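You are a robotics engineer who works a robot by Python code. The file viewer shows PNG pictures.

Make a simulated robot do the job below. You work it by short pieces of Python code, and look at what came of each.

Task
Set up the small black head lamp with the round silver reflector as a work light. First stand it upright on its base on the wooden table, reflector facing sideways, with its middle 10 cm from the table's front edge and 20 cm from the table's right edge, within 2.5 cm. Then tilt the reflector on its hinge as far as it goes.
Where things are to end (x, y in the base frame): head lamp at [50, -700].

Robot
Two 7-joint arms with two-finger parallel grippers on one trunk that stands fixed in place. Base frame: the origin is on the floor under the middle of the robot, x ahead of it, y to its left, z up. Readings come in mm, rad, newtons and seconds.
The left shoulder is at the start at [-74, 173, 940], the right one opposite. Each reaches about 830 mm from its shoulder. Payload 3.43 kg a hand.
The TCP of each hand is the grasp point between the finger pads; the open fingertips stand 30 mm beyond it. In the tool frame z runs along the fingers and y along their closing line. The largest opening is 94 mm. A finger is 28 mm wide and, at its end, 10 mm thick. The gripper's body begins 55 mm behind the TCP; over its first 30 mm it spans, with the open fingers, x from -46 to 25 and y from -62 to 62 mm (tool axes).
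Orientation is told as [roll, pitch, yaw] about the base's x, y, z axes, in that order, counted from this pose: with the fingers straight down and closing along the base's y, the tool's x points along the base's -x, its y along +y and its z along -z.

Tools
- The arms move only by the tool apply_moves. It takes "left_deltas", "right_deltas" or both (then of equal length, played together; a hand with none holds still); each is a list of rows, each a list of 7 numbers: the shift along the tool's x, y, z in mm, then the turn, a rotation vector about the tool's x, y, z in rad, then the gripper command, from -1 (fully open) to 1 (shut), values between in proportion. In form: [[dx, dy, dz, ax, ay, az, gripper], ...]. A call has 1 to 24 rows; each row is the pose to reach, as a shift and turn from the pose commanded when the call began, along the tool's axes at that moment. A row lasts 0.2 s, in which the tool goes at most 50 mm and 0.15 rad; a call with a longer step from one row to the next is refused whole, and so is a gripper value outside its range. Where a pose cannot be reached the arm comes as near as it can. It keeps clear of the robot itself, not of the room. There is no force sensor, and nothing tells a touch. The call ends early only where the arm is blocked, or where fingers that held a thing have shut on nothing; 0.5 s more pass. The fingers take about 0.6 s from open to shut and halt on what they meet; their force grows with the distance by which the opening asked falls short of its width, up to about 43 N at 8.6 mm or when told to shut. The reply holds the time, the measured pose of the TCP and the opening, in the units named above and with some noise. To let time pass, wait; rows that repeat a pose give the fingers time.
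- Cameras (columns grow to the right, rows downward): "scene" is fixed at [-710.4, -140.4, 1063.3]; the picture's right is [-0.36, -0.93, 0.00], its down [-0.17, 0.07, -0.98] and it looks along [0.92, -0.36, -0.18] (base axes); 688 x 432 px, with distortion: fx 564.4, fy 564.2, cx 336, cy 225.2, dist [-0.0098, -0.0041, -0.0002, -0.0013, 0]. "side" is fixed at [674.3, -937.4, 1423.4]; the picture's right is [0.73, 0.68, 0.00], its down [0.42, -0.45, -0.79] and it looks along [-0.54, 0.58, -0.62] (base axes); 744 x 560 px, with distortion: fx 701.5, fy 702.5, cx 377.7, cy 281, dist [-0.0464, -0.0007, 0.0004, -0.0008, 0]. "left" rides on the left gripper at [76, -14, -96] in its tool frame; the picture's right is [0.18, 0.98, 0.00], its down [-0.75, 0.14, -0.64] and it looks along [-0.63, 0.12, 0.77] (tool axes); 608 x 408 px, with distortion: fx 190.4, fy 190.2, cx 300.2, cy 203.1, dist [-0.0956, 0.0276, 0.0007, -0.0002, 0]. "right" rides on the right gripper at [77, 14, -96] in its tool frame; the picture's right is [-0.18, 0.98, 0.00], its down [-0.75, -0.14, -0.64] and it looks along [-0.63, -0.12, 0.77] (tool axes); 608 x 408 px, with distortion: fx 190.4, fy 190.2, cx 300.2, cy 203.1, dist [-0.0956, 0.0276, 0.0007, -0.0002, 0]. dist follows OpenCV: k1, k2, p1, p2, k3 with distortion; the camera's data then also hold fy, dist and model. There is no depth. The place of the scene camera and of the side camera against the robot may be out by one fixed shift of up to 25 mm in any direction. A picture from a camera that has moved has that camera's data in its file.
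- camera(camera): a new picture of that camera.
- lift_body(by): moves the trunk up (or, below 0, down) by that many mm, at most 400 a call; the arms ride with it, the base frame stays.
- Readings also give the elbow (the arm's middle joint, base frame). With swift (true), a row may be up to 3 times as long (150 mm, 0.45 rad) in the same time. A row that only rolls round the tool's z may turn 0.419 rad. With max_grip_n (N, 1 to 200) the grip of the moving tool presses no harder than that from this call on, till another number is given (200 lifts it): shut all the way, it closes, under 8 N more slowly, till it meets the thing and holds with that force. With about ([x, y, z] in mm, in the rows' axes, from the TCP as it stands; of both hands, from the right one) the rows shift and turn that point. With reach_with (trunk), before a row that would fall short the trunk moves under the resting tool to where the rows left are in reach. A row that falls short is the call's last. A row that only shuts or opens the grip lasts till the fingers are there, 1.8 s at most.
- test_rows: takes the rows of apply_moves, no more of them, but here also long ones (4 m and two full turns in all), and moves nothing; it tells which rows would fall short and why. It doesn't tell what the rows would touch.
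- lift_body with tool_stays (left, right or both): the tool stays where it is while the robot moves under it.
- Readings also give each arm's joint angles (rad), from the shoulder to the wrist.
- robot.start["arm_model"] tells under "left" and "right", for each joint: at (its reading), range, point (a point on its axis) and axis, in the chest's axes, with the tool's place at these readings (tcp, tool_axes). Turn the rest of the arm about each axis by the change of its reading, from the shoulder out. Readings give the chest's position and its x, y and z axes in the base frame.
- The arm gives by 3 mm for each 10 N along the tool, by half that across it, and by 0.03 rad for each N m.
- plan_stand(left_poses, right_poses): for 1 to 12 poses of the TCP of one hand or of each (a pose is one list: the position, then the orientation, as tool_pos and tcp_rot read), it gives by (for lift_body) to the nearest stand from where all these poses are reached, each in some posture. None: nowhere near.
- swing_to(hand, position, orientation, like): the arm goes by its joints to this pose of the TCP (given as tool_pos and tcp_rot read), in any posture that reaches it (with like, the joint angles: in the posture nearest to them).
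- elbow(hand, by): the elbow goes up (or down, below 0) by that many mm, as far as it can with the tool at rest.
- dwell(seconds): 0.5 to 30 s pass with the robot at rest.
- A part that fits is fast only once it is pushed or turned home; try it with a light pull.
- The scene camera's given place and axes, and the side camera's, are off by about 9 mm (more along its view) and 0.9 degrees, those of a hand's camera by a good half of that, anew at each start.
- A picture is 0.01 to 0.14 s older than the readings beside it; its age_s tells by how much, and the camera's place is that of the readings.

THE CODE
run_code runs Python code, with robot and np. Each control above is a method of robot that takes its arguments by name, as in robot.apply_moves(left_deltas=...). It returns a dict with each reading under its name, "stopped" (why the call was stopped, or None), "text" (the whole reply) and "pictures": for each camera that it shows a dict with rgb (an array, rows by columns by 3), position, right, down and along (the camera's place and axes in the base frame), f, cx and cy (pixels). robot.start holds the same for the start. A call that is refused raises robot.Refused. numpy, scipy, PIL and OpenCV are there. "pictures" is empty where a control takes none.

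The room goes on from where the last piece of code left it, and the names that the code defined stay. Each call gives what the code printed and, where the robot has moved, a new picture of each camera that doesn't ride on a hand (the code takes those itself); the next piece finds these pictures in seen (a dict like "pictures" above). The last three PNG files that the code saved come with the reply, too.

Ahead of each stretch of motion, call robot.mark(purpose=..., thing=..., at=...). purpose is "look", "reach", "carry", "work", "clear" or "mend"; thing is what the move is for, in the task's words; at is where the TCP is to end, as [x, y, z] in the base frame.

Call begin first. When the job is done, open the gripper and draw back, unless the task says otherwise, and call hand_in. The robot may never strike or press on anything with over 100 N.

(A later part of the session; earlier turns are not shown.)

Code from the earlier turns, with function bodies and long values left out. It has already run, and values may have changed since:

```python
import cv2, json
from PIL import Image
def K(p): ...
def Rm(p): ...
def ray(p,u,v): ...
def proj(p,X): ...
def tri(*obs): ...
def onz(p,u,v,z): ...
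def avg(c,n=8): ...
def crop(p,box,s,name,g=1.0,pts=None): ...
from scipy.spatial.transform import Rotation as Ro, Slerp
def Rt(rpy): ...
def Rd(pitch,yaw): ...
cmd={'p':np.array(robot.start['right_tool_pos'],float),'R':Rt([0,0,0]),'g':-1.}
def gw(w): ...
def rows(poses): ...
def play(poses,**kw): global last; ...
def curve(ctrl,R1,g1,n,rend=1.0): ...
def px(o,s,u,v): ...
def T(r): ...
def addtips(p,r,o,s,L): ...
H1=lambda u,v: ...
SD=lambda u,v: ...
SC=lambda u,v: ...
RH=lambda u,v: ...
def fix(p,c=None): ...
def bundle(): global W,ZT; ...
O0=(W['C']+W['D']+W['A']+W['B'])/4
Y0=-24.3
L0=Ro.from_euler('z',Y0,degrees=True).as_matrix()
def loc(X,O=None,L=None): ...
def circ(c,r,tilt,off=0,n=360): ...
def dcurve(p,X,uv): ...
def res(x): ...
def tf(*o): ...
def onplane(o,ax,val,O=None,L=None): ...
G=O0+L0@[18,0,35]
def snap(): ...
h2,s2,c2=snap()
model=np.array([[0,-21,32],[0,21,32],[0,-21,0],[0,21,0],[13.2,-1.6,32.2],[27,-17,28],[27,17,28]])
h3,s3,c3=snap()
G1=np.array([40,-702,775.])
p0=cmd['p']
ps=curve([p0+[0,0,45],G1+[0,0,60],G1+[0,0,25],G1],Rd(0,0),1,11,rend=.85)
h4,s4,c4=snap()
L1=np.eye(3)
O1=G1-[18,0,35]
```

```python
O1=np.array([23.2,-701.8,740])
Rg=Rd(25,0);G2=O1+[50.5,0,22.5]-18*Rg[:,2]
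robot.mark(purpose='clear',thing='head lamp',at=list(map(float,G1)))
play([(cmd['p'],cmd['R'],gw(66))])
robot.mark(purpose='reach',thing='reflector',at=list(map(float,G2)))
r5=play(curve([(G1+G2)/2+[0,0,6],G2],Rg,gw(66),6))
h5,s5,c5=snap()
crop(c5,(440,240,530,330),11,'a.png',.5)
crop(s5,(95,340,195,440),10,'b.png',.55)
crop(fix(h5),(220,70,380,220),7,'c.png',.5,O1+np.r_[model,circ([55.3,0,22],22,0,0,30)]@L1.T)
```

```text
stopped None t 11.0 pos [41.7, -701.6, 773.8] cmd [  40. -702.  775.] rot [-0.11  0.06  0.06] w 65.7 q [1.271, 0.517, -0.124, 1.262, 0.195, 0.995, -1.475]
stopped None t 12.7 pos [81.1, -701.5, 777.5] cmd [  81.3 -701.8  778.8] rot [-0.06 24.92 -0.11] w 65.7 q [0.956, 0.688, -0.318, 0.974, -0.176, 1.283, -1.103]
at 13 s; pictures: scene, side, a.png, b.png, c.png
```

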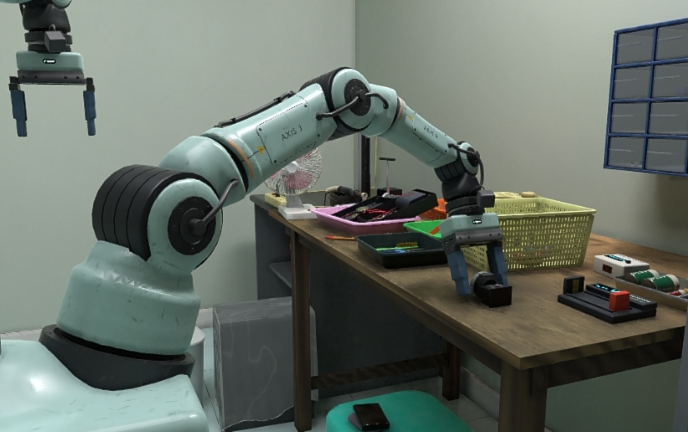

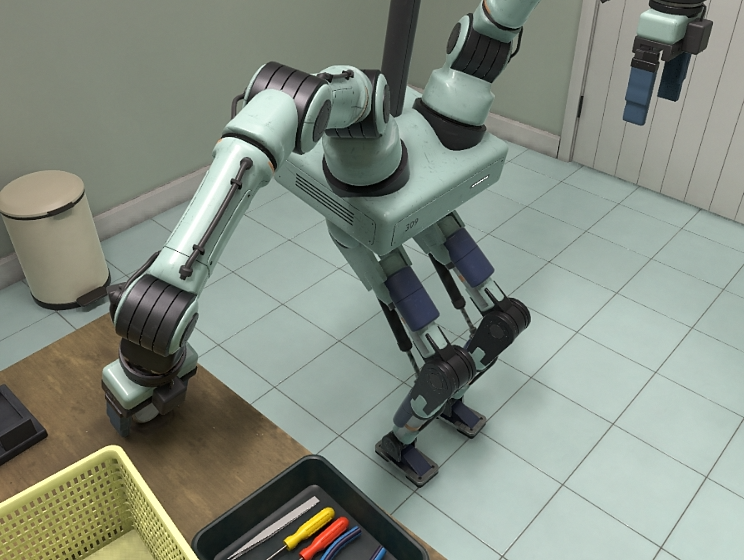

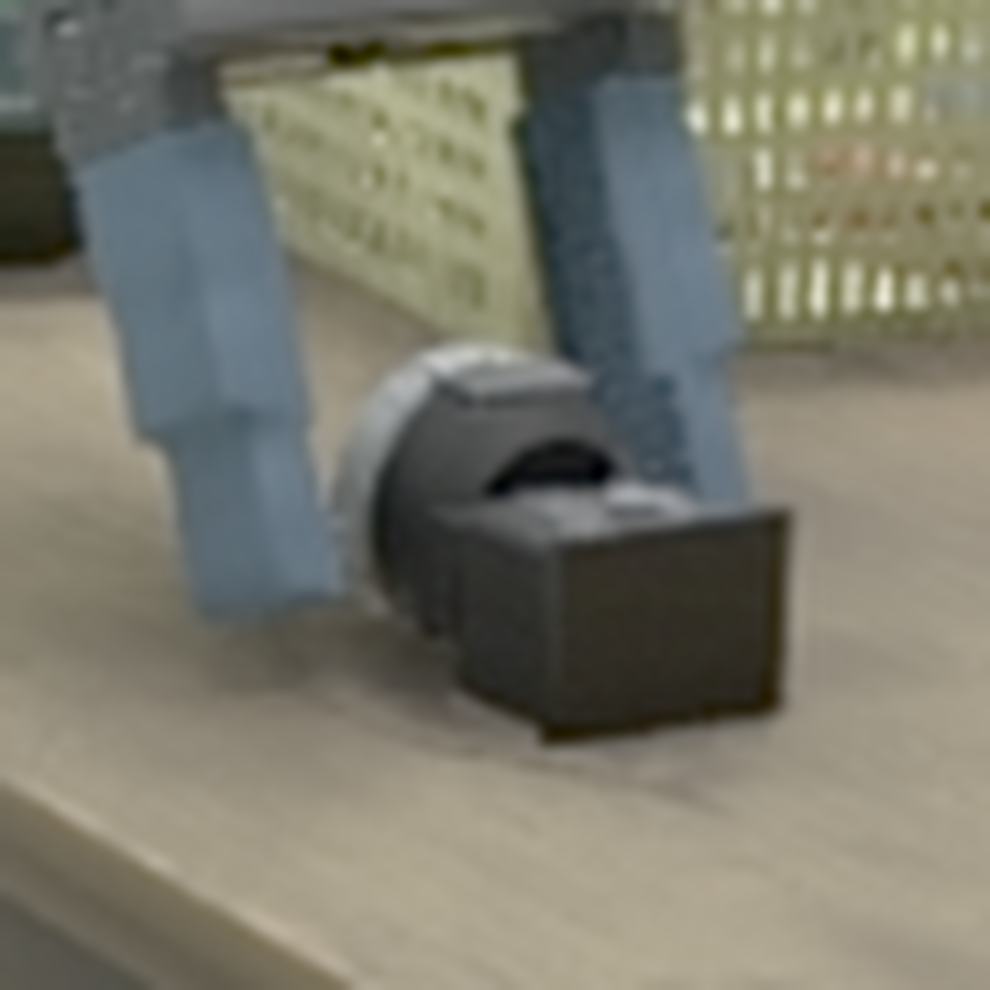

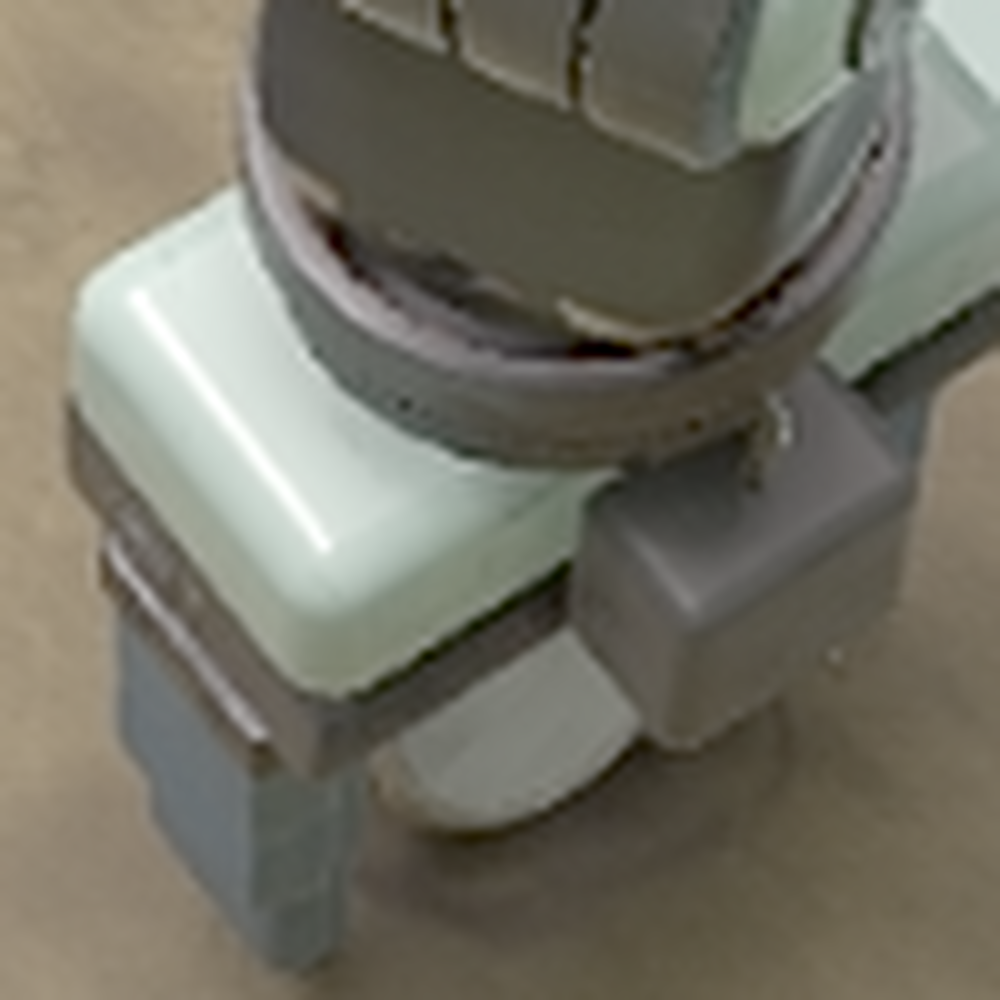

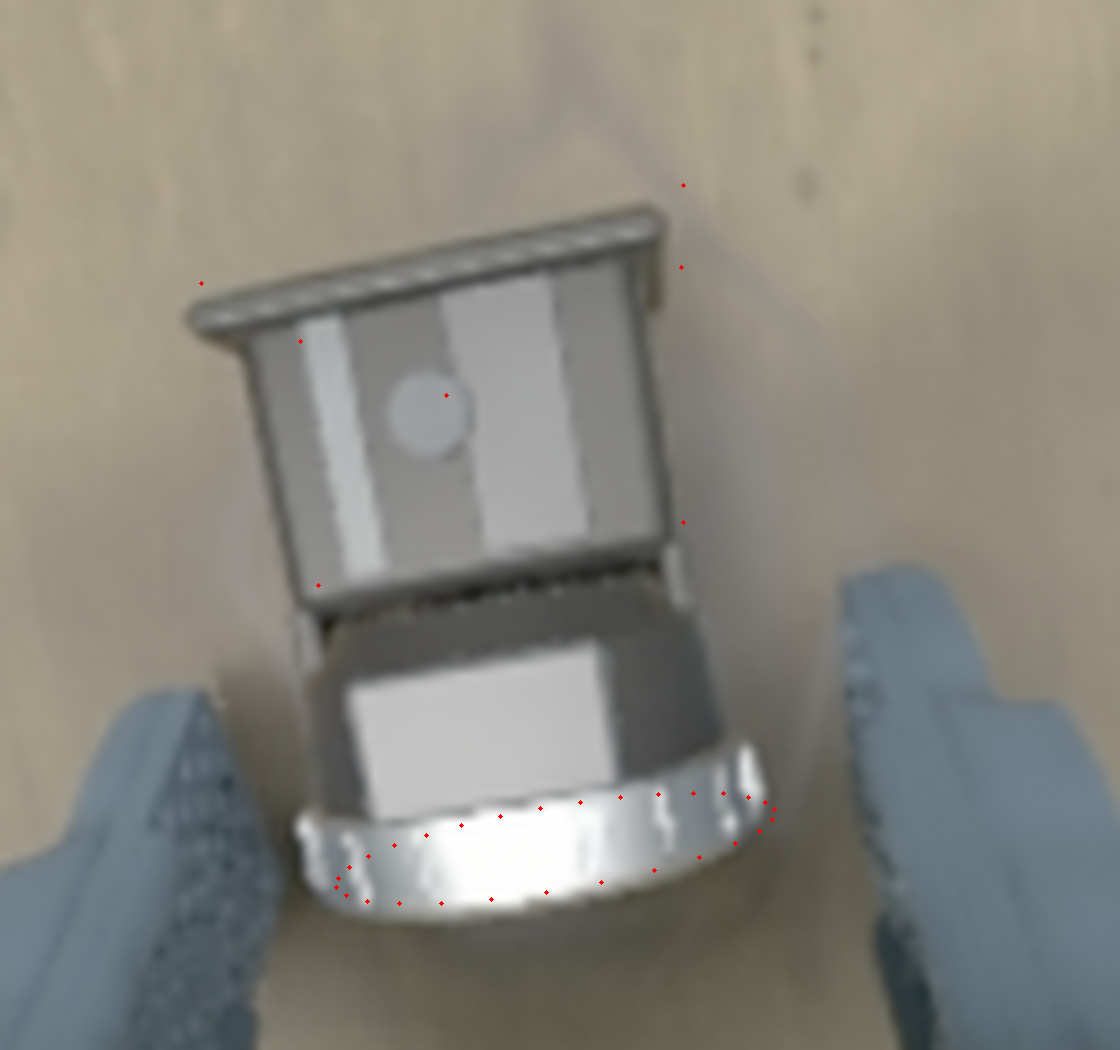

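```python
H5=lambda u,v:(h5,px((220,70),7,u,v)); C5=lambda u,v:(c5,px((440,240),11,u,v)); H2=lambda u,v:(h2,px((220,110),7,u,v))
for n,a,z in [('A',(188,308),32),('B',(660,205),32),('btn',(429,414),32),('cheekL0',(670,545),24),('cheekL1',(682,605),24),('cheekR0',(305,612),24),('cheekR1',(315,670),24),('ringR back',(298,820),22.5),('ringR front',(310,878),22.5),('ringL back',(753,742),22.5),('ringL front',(768,800),22.5),('top back',(510,803),45),('top front',(520,915),45),('bodyFR',(300,603),29),('bodyFL',(668,535),29)]:
    print(n,onplane(H5(*a),2,z,O1,L1))
for n,a,v in [('B',(555,545),21),('D',(543,742),21),('A',(793,510),-21),('C',(780,712),-21),('cheek top',(435,515),19),('cheek bot',(435,640),19),('body front bot',(462,680),18),('body front top',(465,515),18)]:
    print(n,onplane(C5(*a),1,v,O1,L1))
c5b=avg('scene',24);c5b['n']='scene'
a=c5b['rgb'][266:312,464:516].mean(2);a=np.clip((a-3)/45,0,1)**.7
Image.fromarray((cv2.resize(a,None,fx=20,fy=20,interpolation=cv2.INTER_CUBIC).clip(0,1)*255).astype(np.uint8)).save('a.png')
```

```text
A [  1.8 -22.6  32. ]
B [ 1.2 18.8 32. ]
btn [14.4 -3.4 32. ]
cheekL0 [28.7 15.5 24. ]
cheekL1 [34.3 15.8 24. ]
cheekR0 [ 29.1 -19.8  24. ]
cheekR1 [ 34.7 -20.   24. ]
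ringR back [ 49.1 -25.3  22.5]
ringR front [ 55.2 -25.3  22.5]
ringL back [48.3 20.8 22.5]
ringL front [54.1 21.5 22.5]
top back [47.2 -0.4 45. ]
top front [56.7 -1.2 45. ]
bodyFR [ 28.2 -18.8  29. ]
bodyFL [27.9 15.5 29. ]
B [-1.9 21.  32.3]
D [-1.4 21.   1.9]
A [ -2.3 -21.   32.9]
C [ -2.  -21.    1.3]
cheek top [30.5 19.  27.4]
cheek bot [29.1 19.   8. ]
body front bot [23.2 18.   3.4]
body front top [24.4 18.  29. ]
at 13 s; pictures: a.png
```

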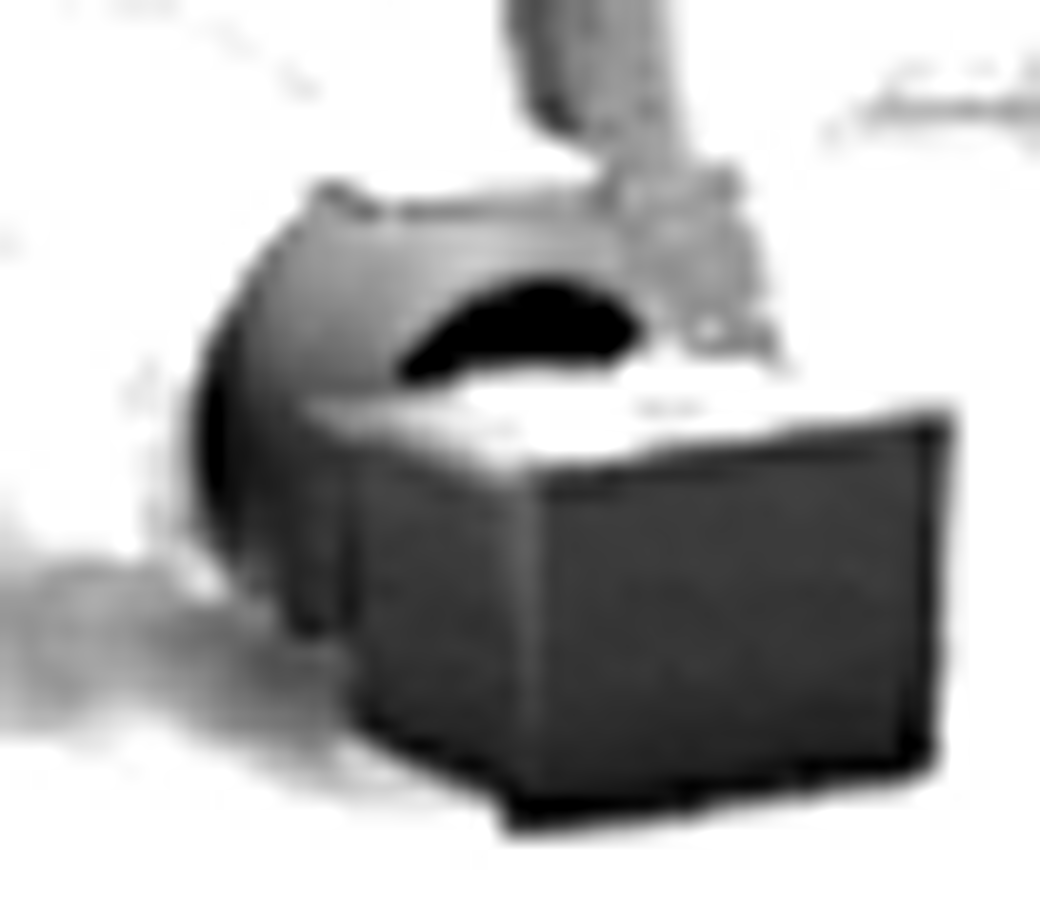

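```python
O1=np.array([24.6,-703.8,740])
r6=play([(cmd['p']+[0,-2,0],cmd['R'],gw(50)),(cmd['p']+[0,-2,0],cmd['R'],1.)],max_grip_n=20)
h6,s6,c6=snap()
def arc(H,deg,n,shift=(0,0,0)):
    out=[]
    for i in range(1,n+1):
        s=.5-.5*np.cos(np.pi*i/n);Q=Ro.from_euler('y',-deg*s,degrees=True).as_matrix()
        out.append((H+Q@(cmd['p']-H)+s*np.array(shift),Q@cmd['R'],cmd['g']))
    return out
HG=O1+[30,0,21]
if 42<r6['right_width']<48:
    ps=arc(HG,14,5,(0,0,-.5))
    robot.mark(purpose='work',thing='reflector',at=list(map(float,ps[-1][0])))
    r7=play(ps)
h7,s7,c7=snap()
crop(c7,(440,240,530,330),11,'a.png',.5)
crop(fix(h6),(220,70,380,220),7,'b.png',.5,O1+model)
crop(fix(h7),(220,70,380,220),7,'c.png',.5,O1+model)
```

```text
stopped None t 14.4 pos [80.9, -704.2, 776.2] cmd [  81.3 -703.8  778.8] rot [-0.06 24.92 -0.11] w 43.0 q [0.96, 0.698, -0.318, 0.955, -0.175, 1.292, -1.107]
stopped None t 15.9 pos [77.5, -703.5, 783.8] cmd [  76.2 -703.8  784.2] rot [ 0.   10.94  0.  ] w 43.0 q [1.086, 0.579, -0.216, 1.108, -0.003, 1.136, -1.244]
at 16 s; pictures: scene, side, a.png, b.png, c.png
```

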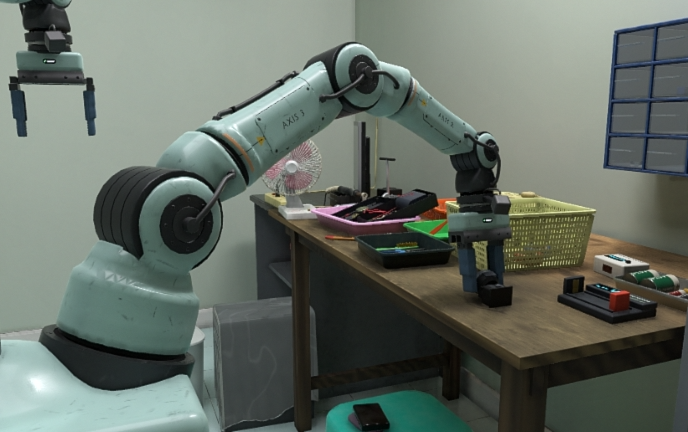

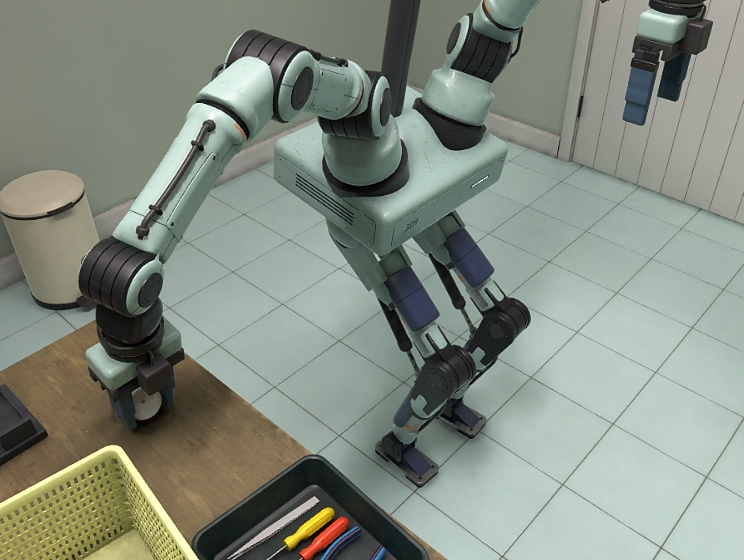

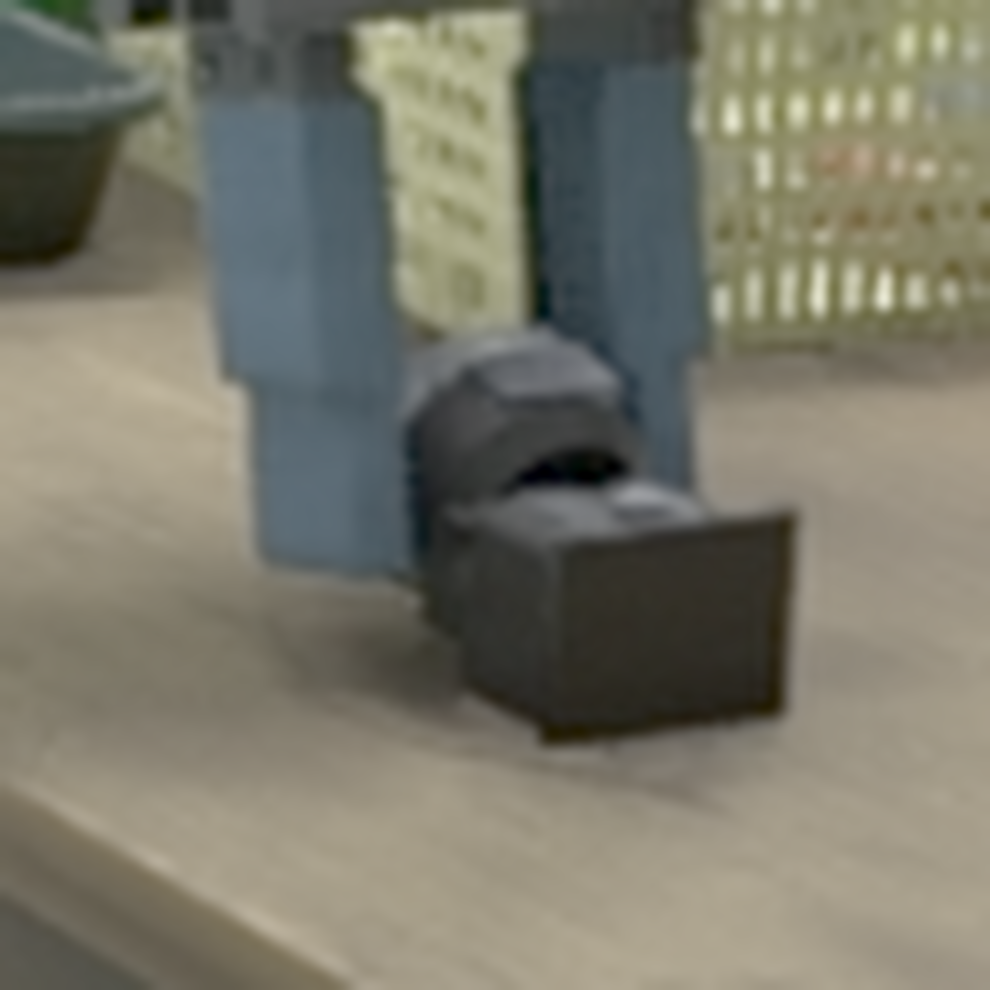

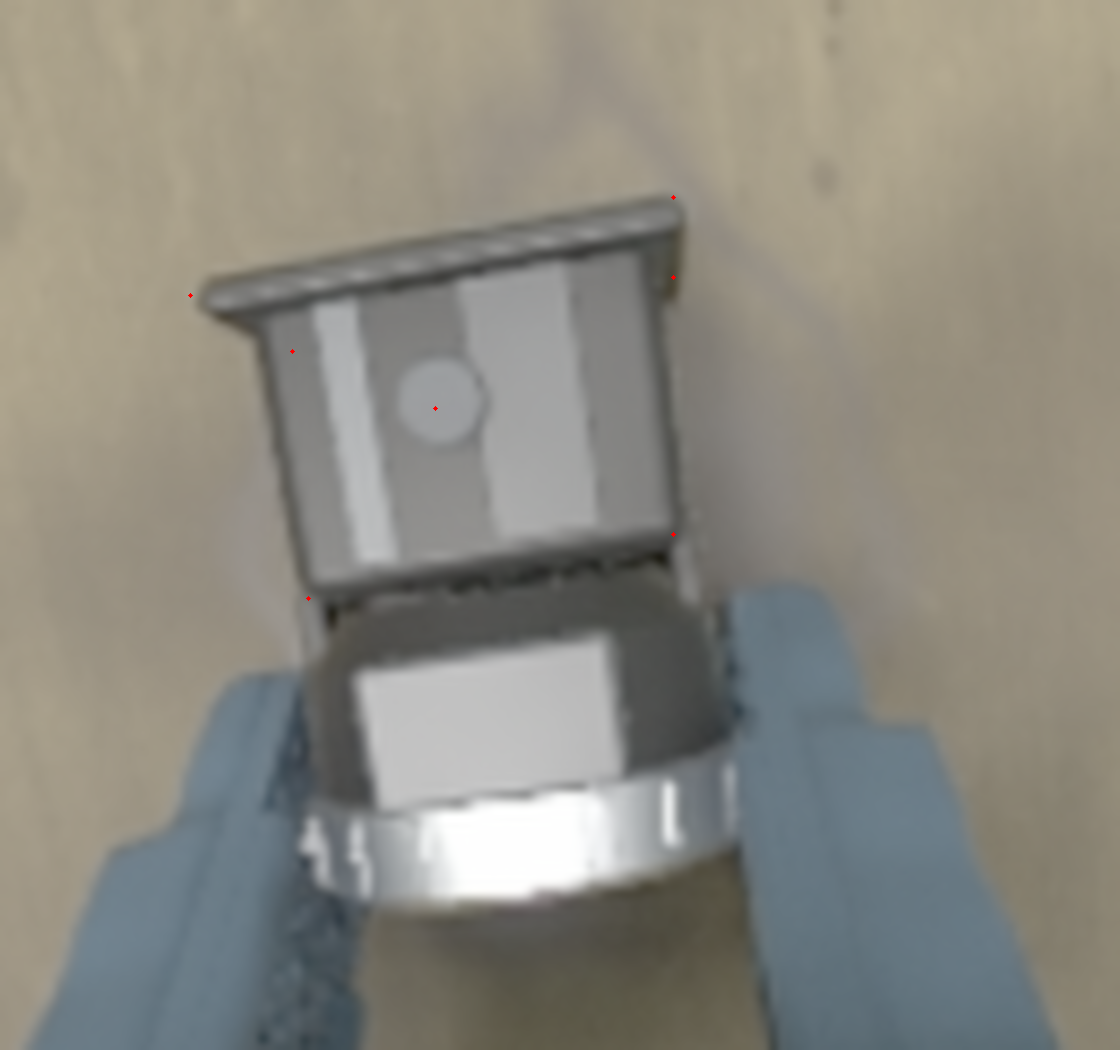

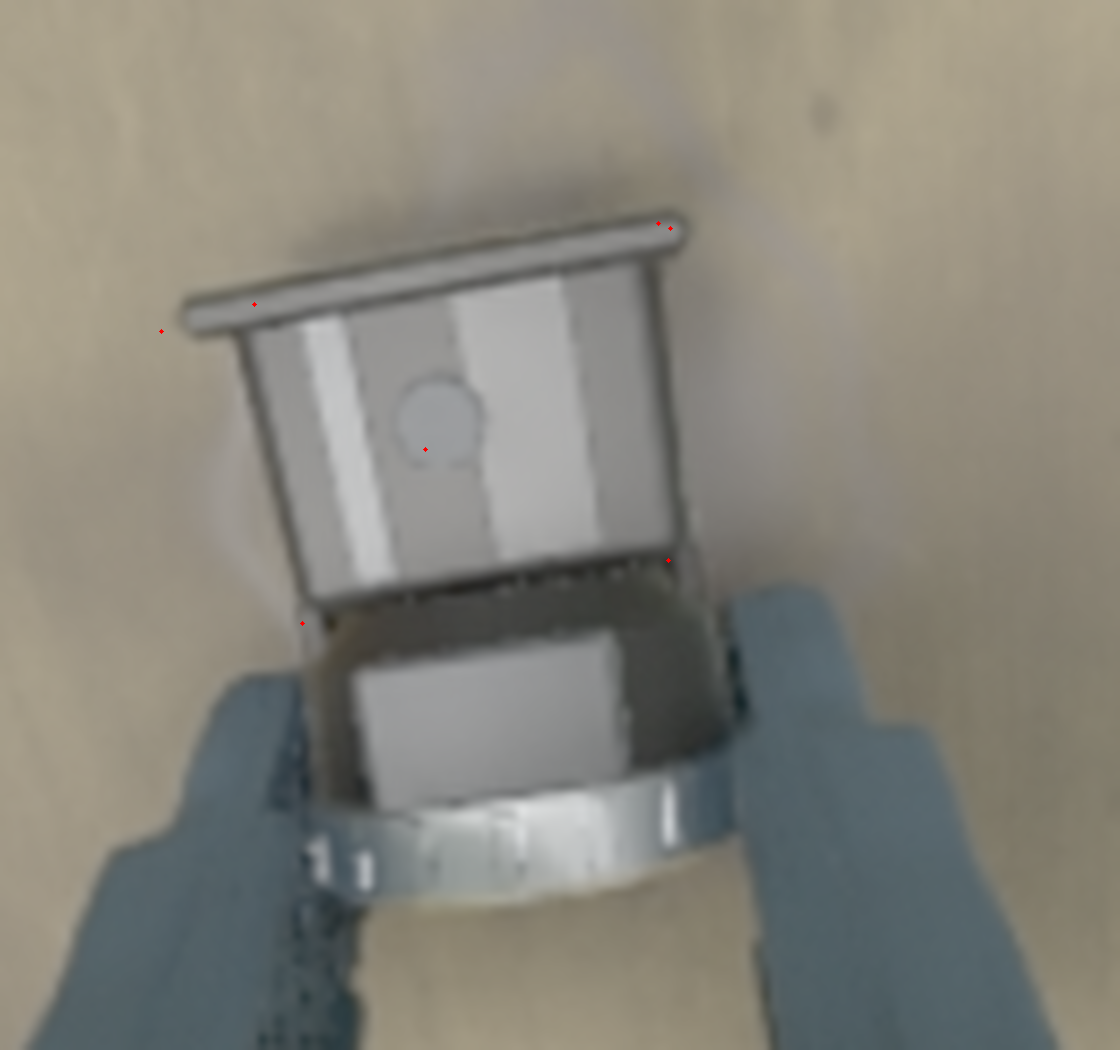

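```python
HG=HG+[0,0,-.5]
ps=arc(HG,16,5,(0.5,0,-1.0));HG=HG+[.5,0,-1]
robot.mark(purpose='work',thing='reflector',at=list(map(float,ps[-1][0])))
r8=play(ps)
h8,s8,c8=snap()
crop(c8,(440,240,530,330),11,'a.png',.5)
crop(s8,(95,340,195,440),10,'b.png',.55)
crop(fix(h8),(220,70,380,220),7,'c.png',.5,O1+model)
```

```text
stopped None t 17.7 pos [71.6, -703.0, 788.6] cmd [  69.3 -703.8  788.3] rot [-0.23 -5.04  0.  ] w 43.0 q [1.281, 0.503, -0.079, 1.236, 0.258, 1.018, -1.484]
at 18 s; pictures: scene, side, a.png, b.png, c.png
```

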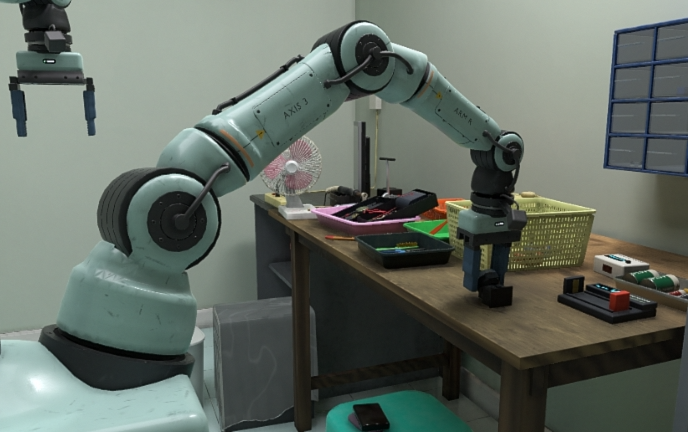

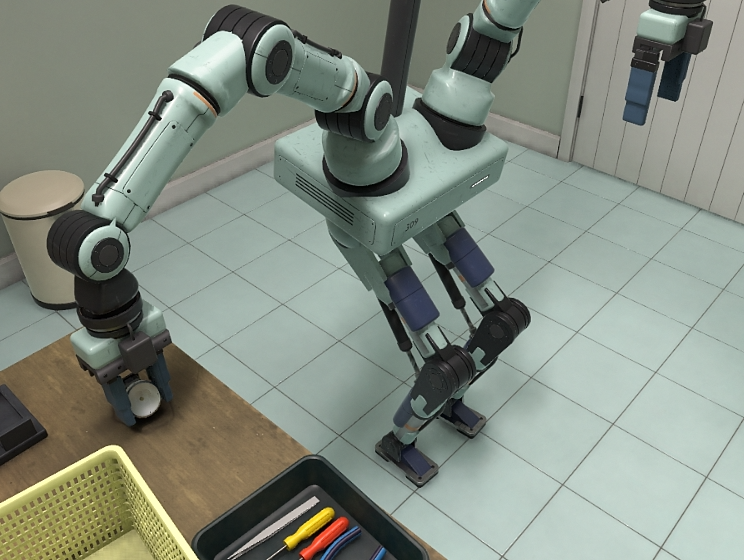

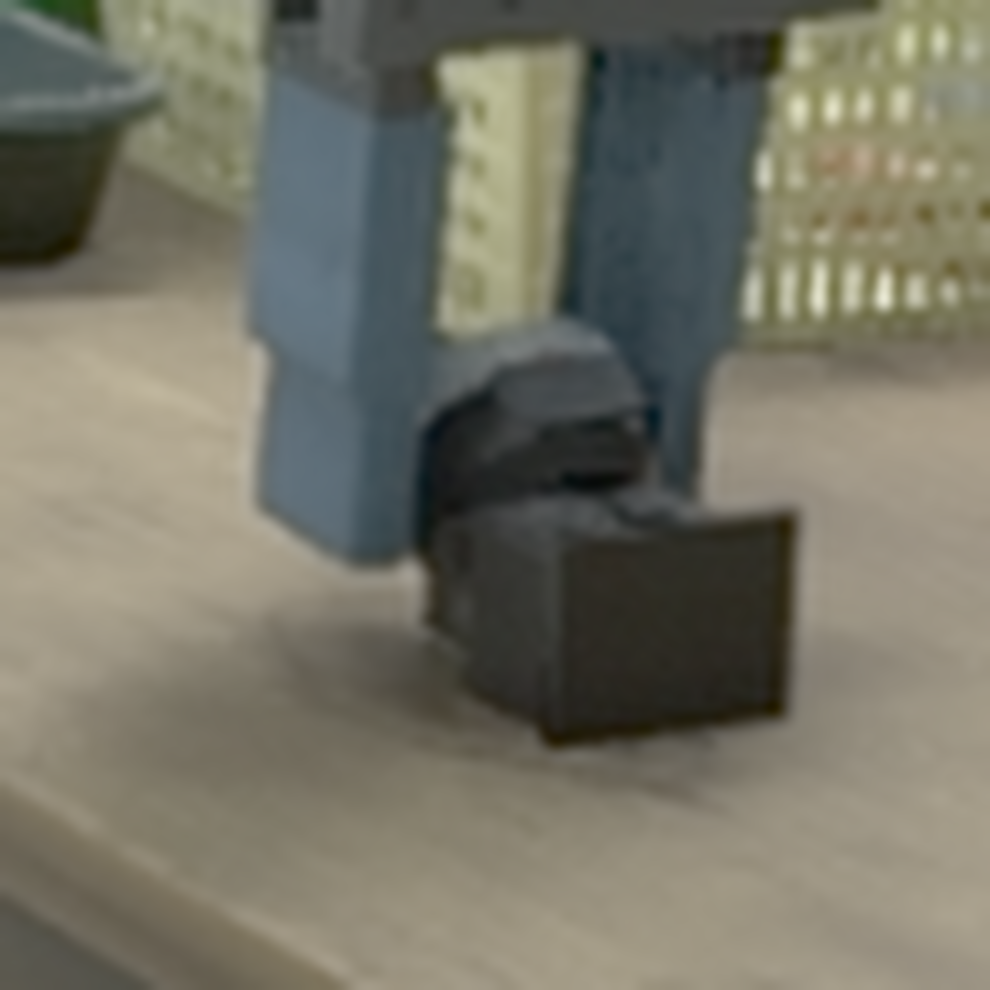

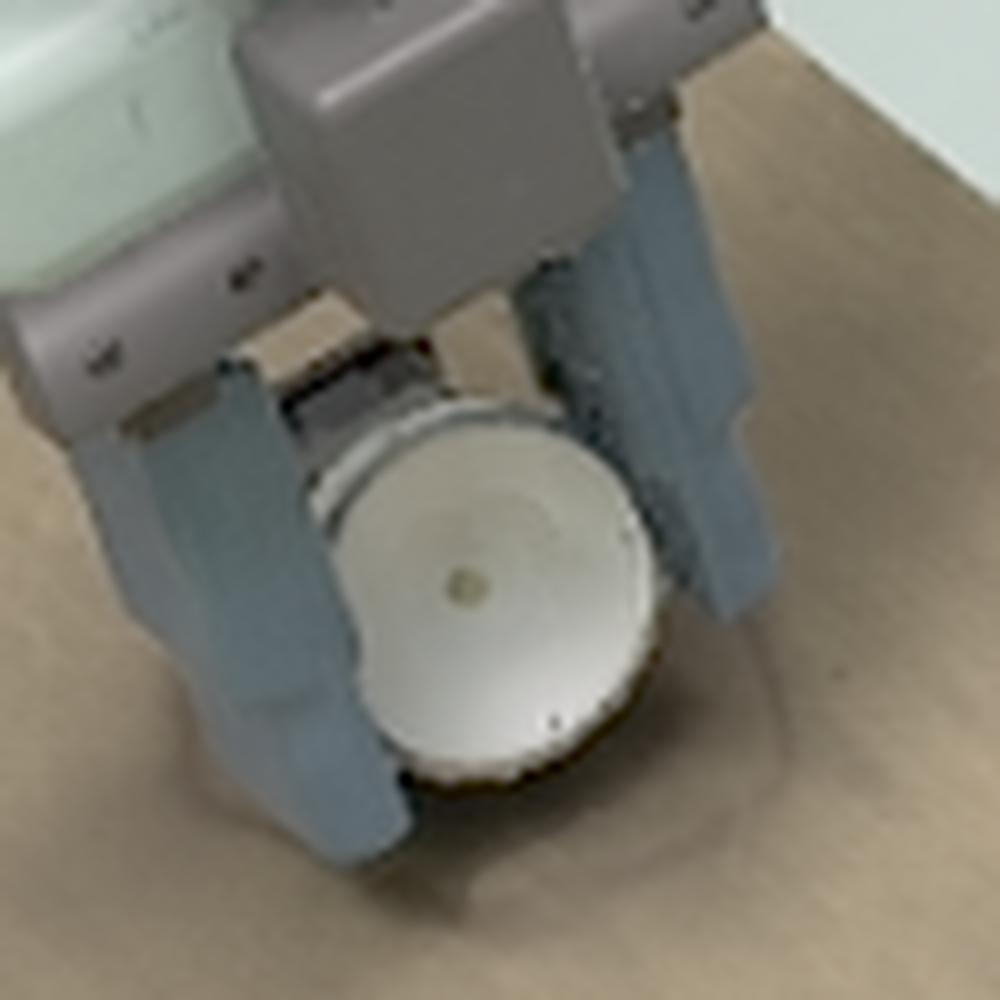

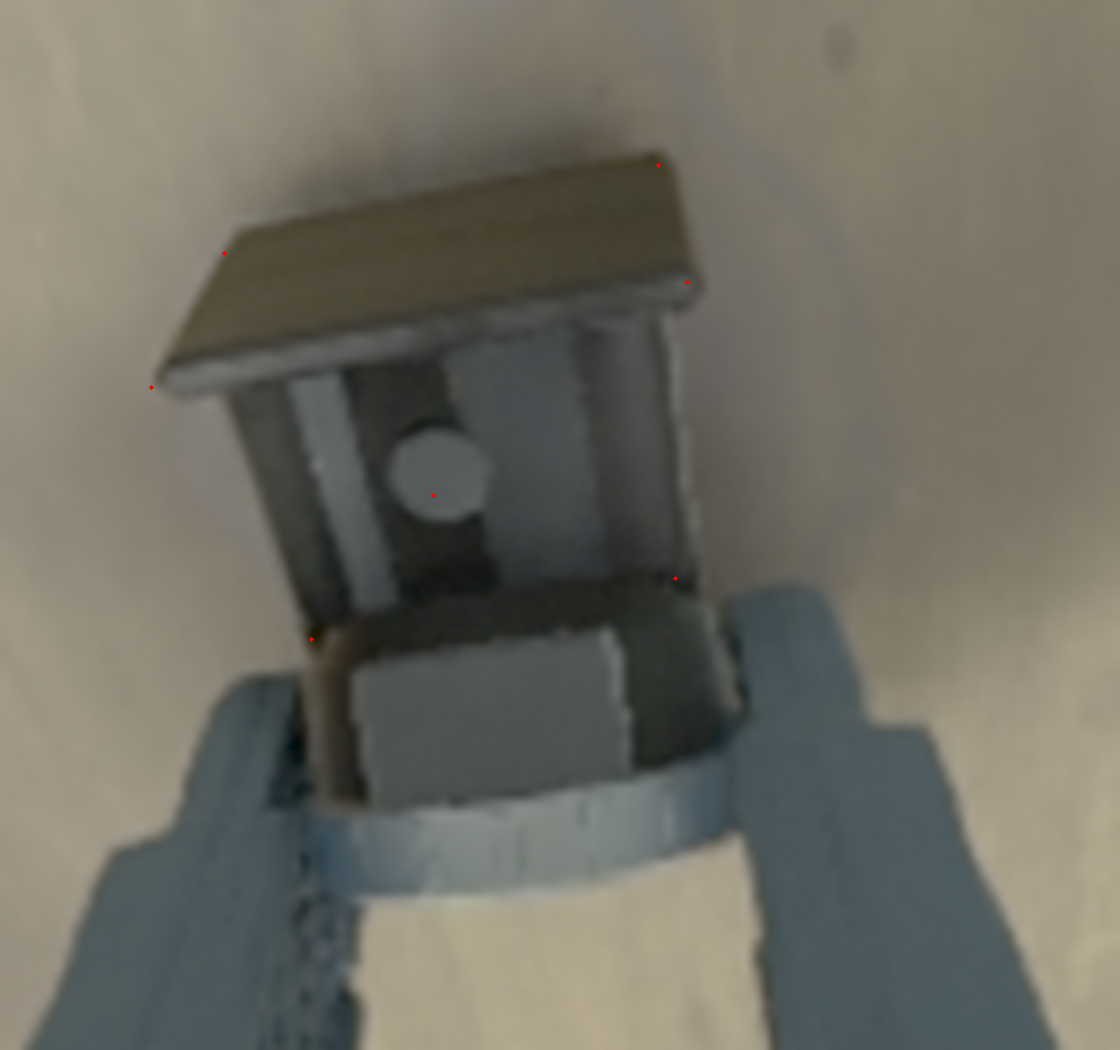

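```python
ps=arc(HG,12,5,(0,0,-.3));HG=HG+[0,0,-.3]
robot.mark(purpose='work',thing='reflector',at=list(map(float,ps[-1][0])))
r9=play(ps)
h9,s9,c9=snap()
crop(c9,(440,240,530,330),11,'a.png',.5)
crop(s9,(95,340,195,440),10,'b.png',.55)
crop(fix(h9),(220,70,380,220),7,'c.png',.5,O1+model)
```

```text
stopped None t 19.2 pos [64.2, -703.5, 792.4] cmd [  63.  -703.8  790.3] rot [ -0.11 -16.96   0.11] w 43.0 q [1.449, 0.492, 0.033, 1.293, 0.487, 0.997, -1.702]
at 19 s; pictures: scene, side, a.png, b.png, c.png
```

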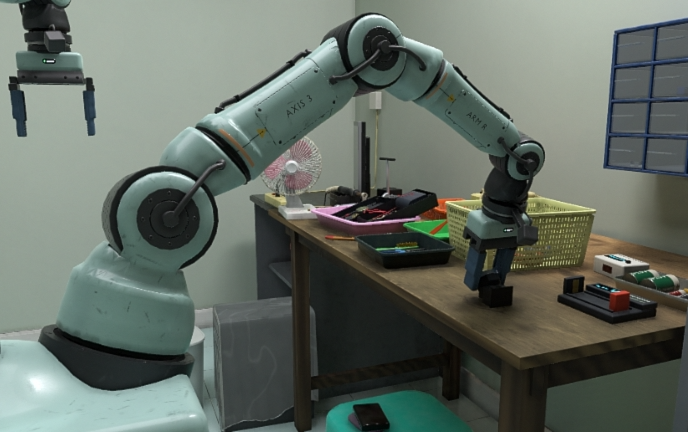

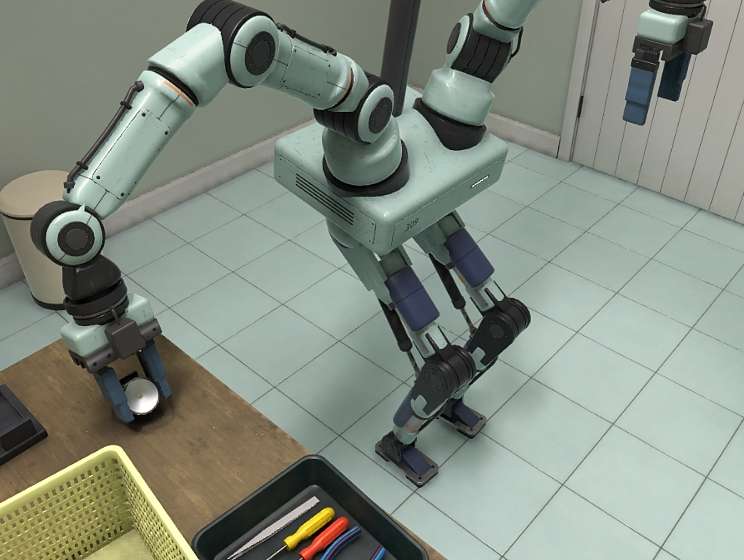

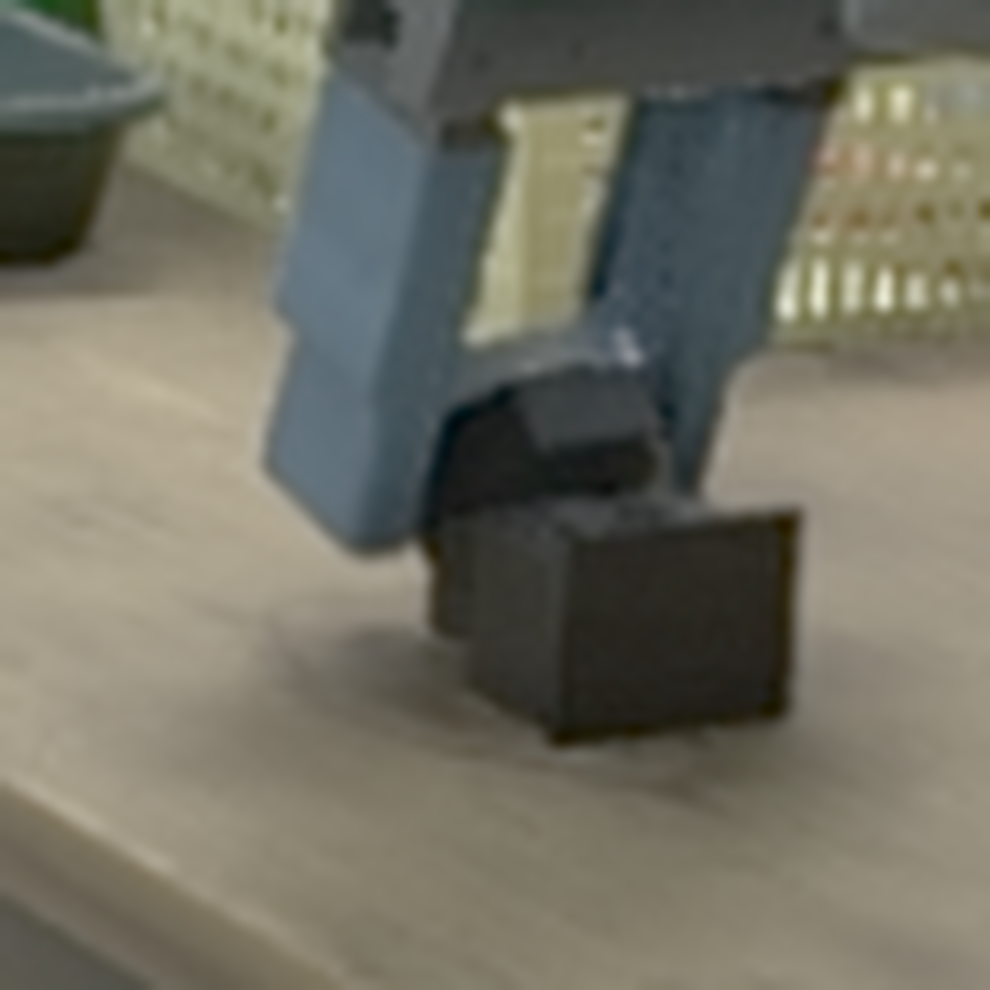

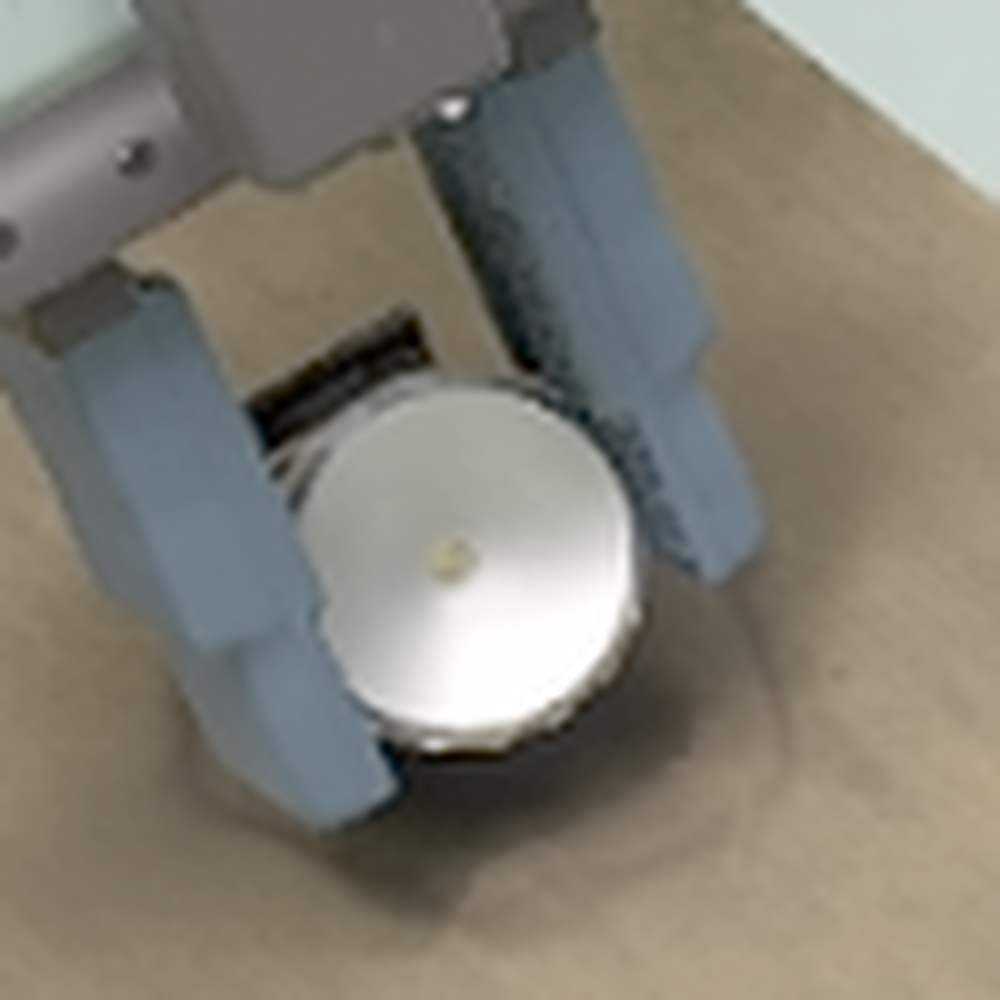

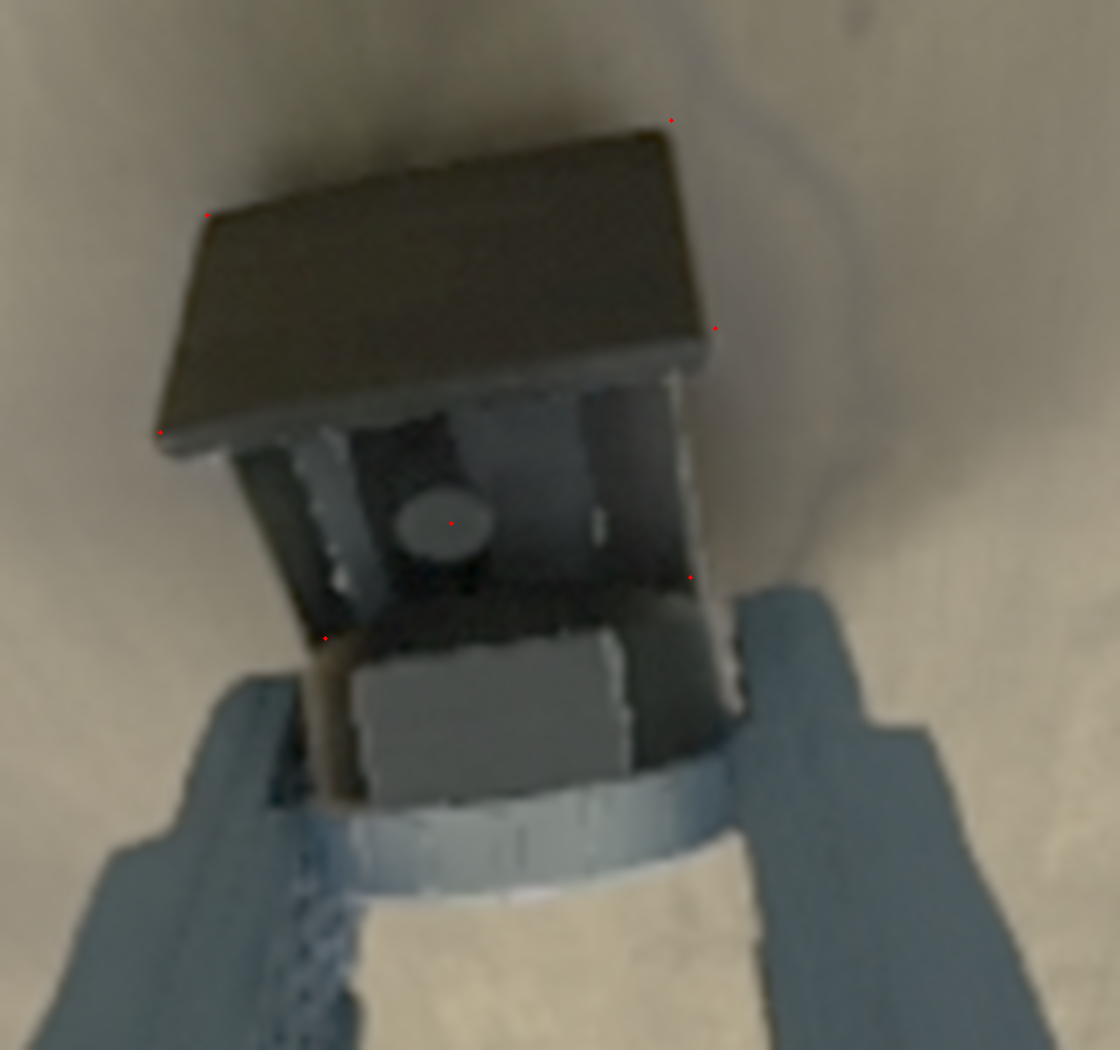

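```python
ps=arc(HG,11,5,(0,0,-.3));HG=HG+[0,0,-.3]
robot.mark(purpose='work',thing='reflector',at=list(map(float,ps[-1][0])))
r10=play(ps)
h10,s10,c10=snap()
crop(c10,(440,240,530,330),11,'a.png',.5)
crop(s10,(95,340,195,440),10,'b.png',.55)
crop(fix(h10),(220,70,380,220),7,'c.png',.5,O1+model)
```

```text
stopped None t 20.5 pos [57.9, -703.8, 792.5] cmd [  56.9 -703.8  790.9] rot [ -0.06 -27.73  -0.06] w 43.0 q [1.59, 0.515, 0.127, 1.326, 0.682, 1.025, -1.894]
at 21 s; pictures: scene, side, a.png, b.png, c.png
```

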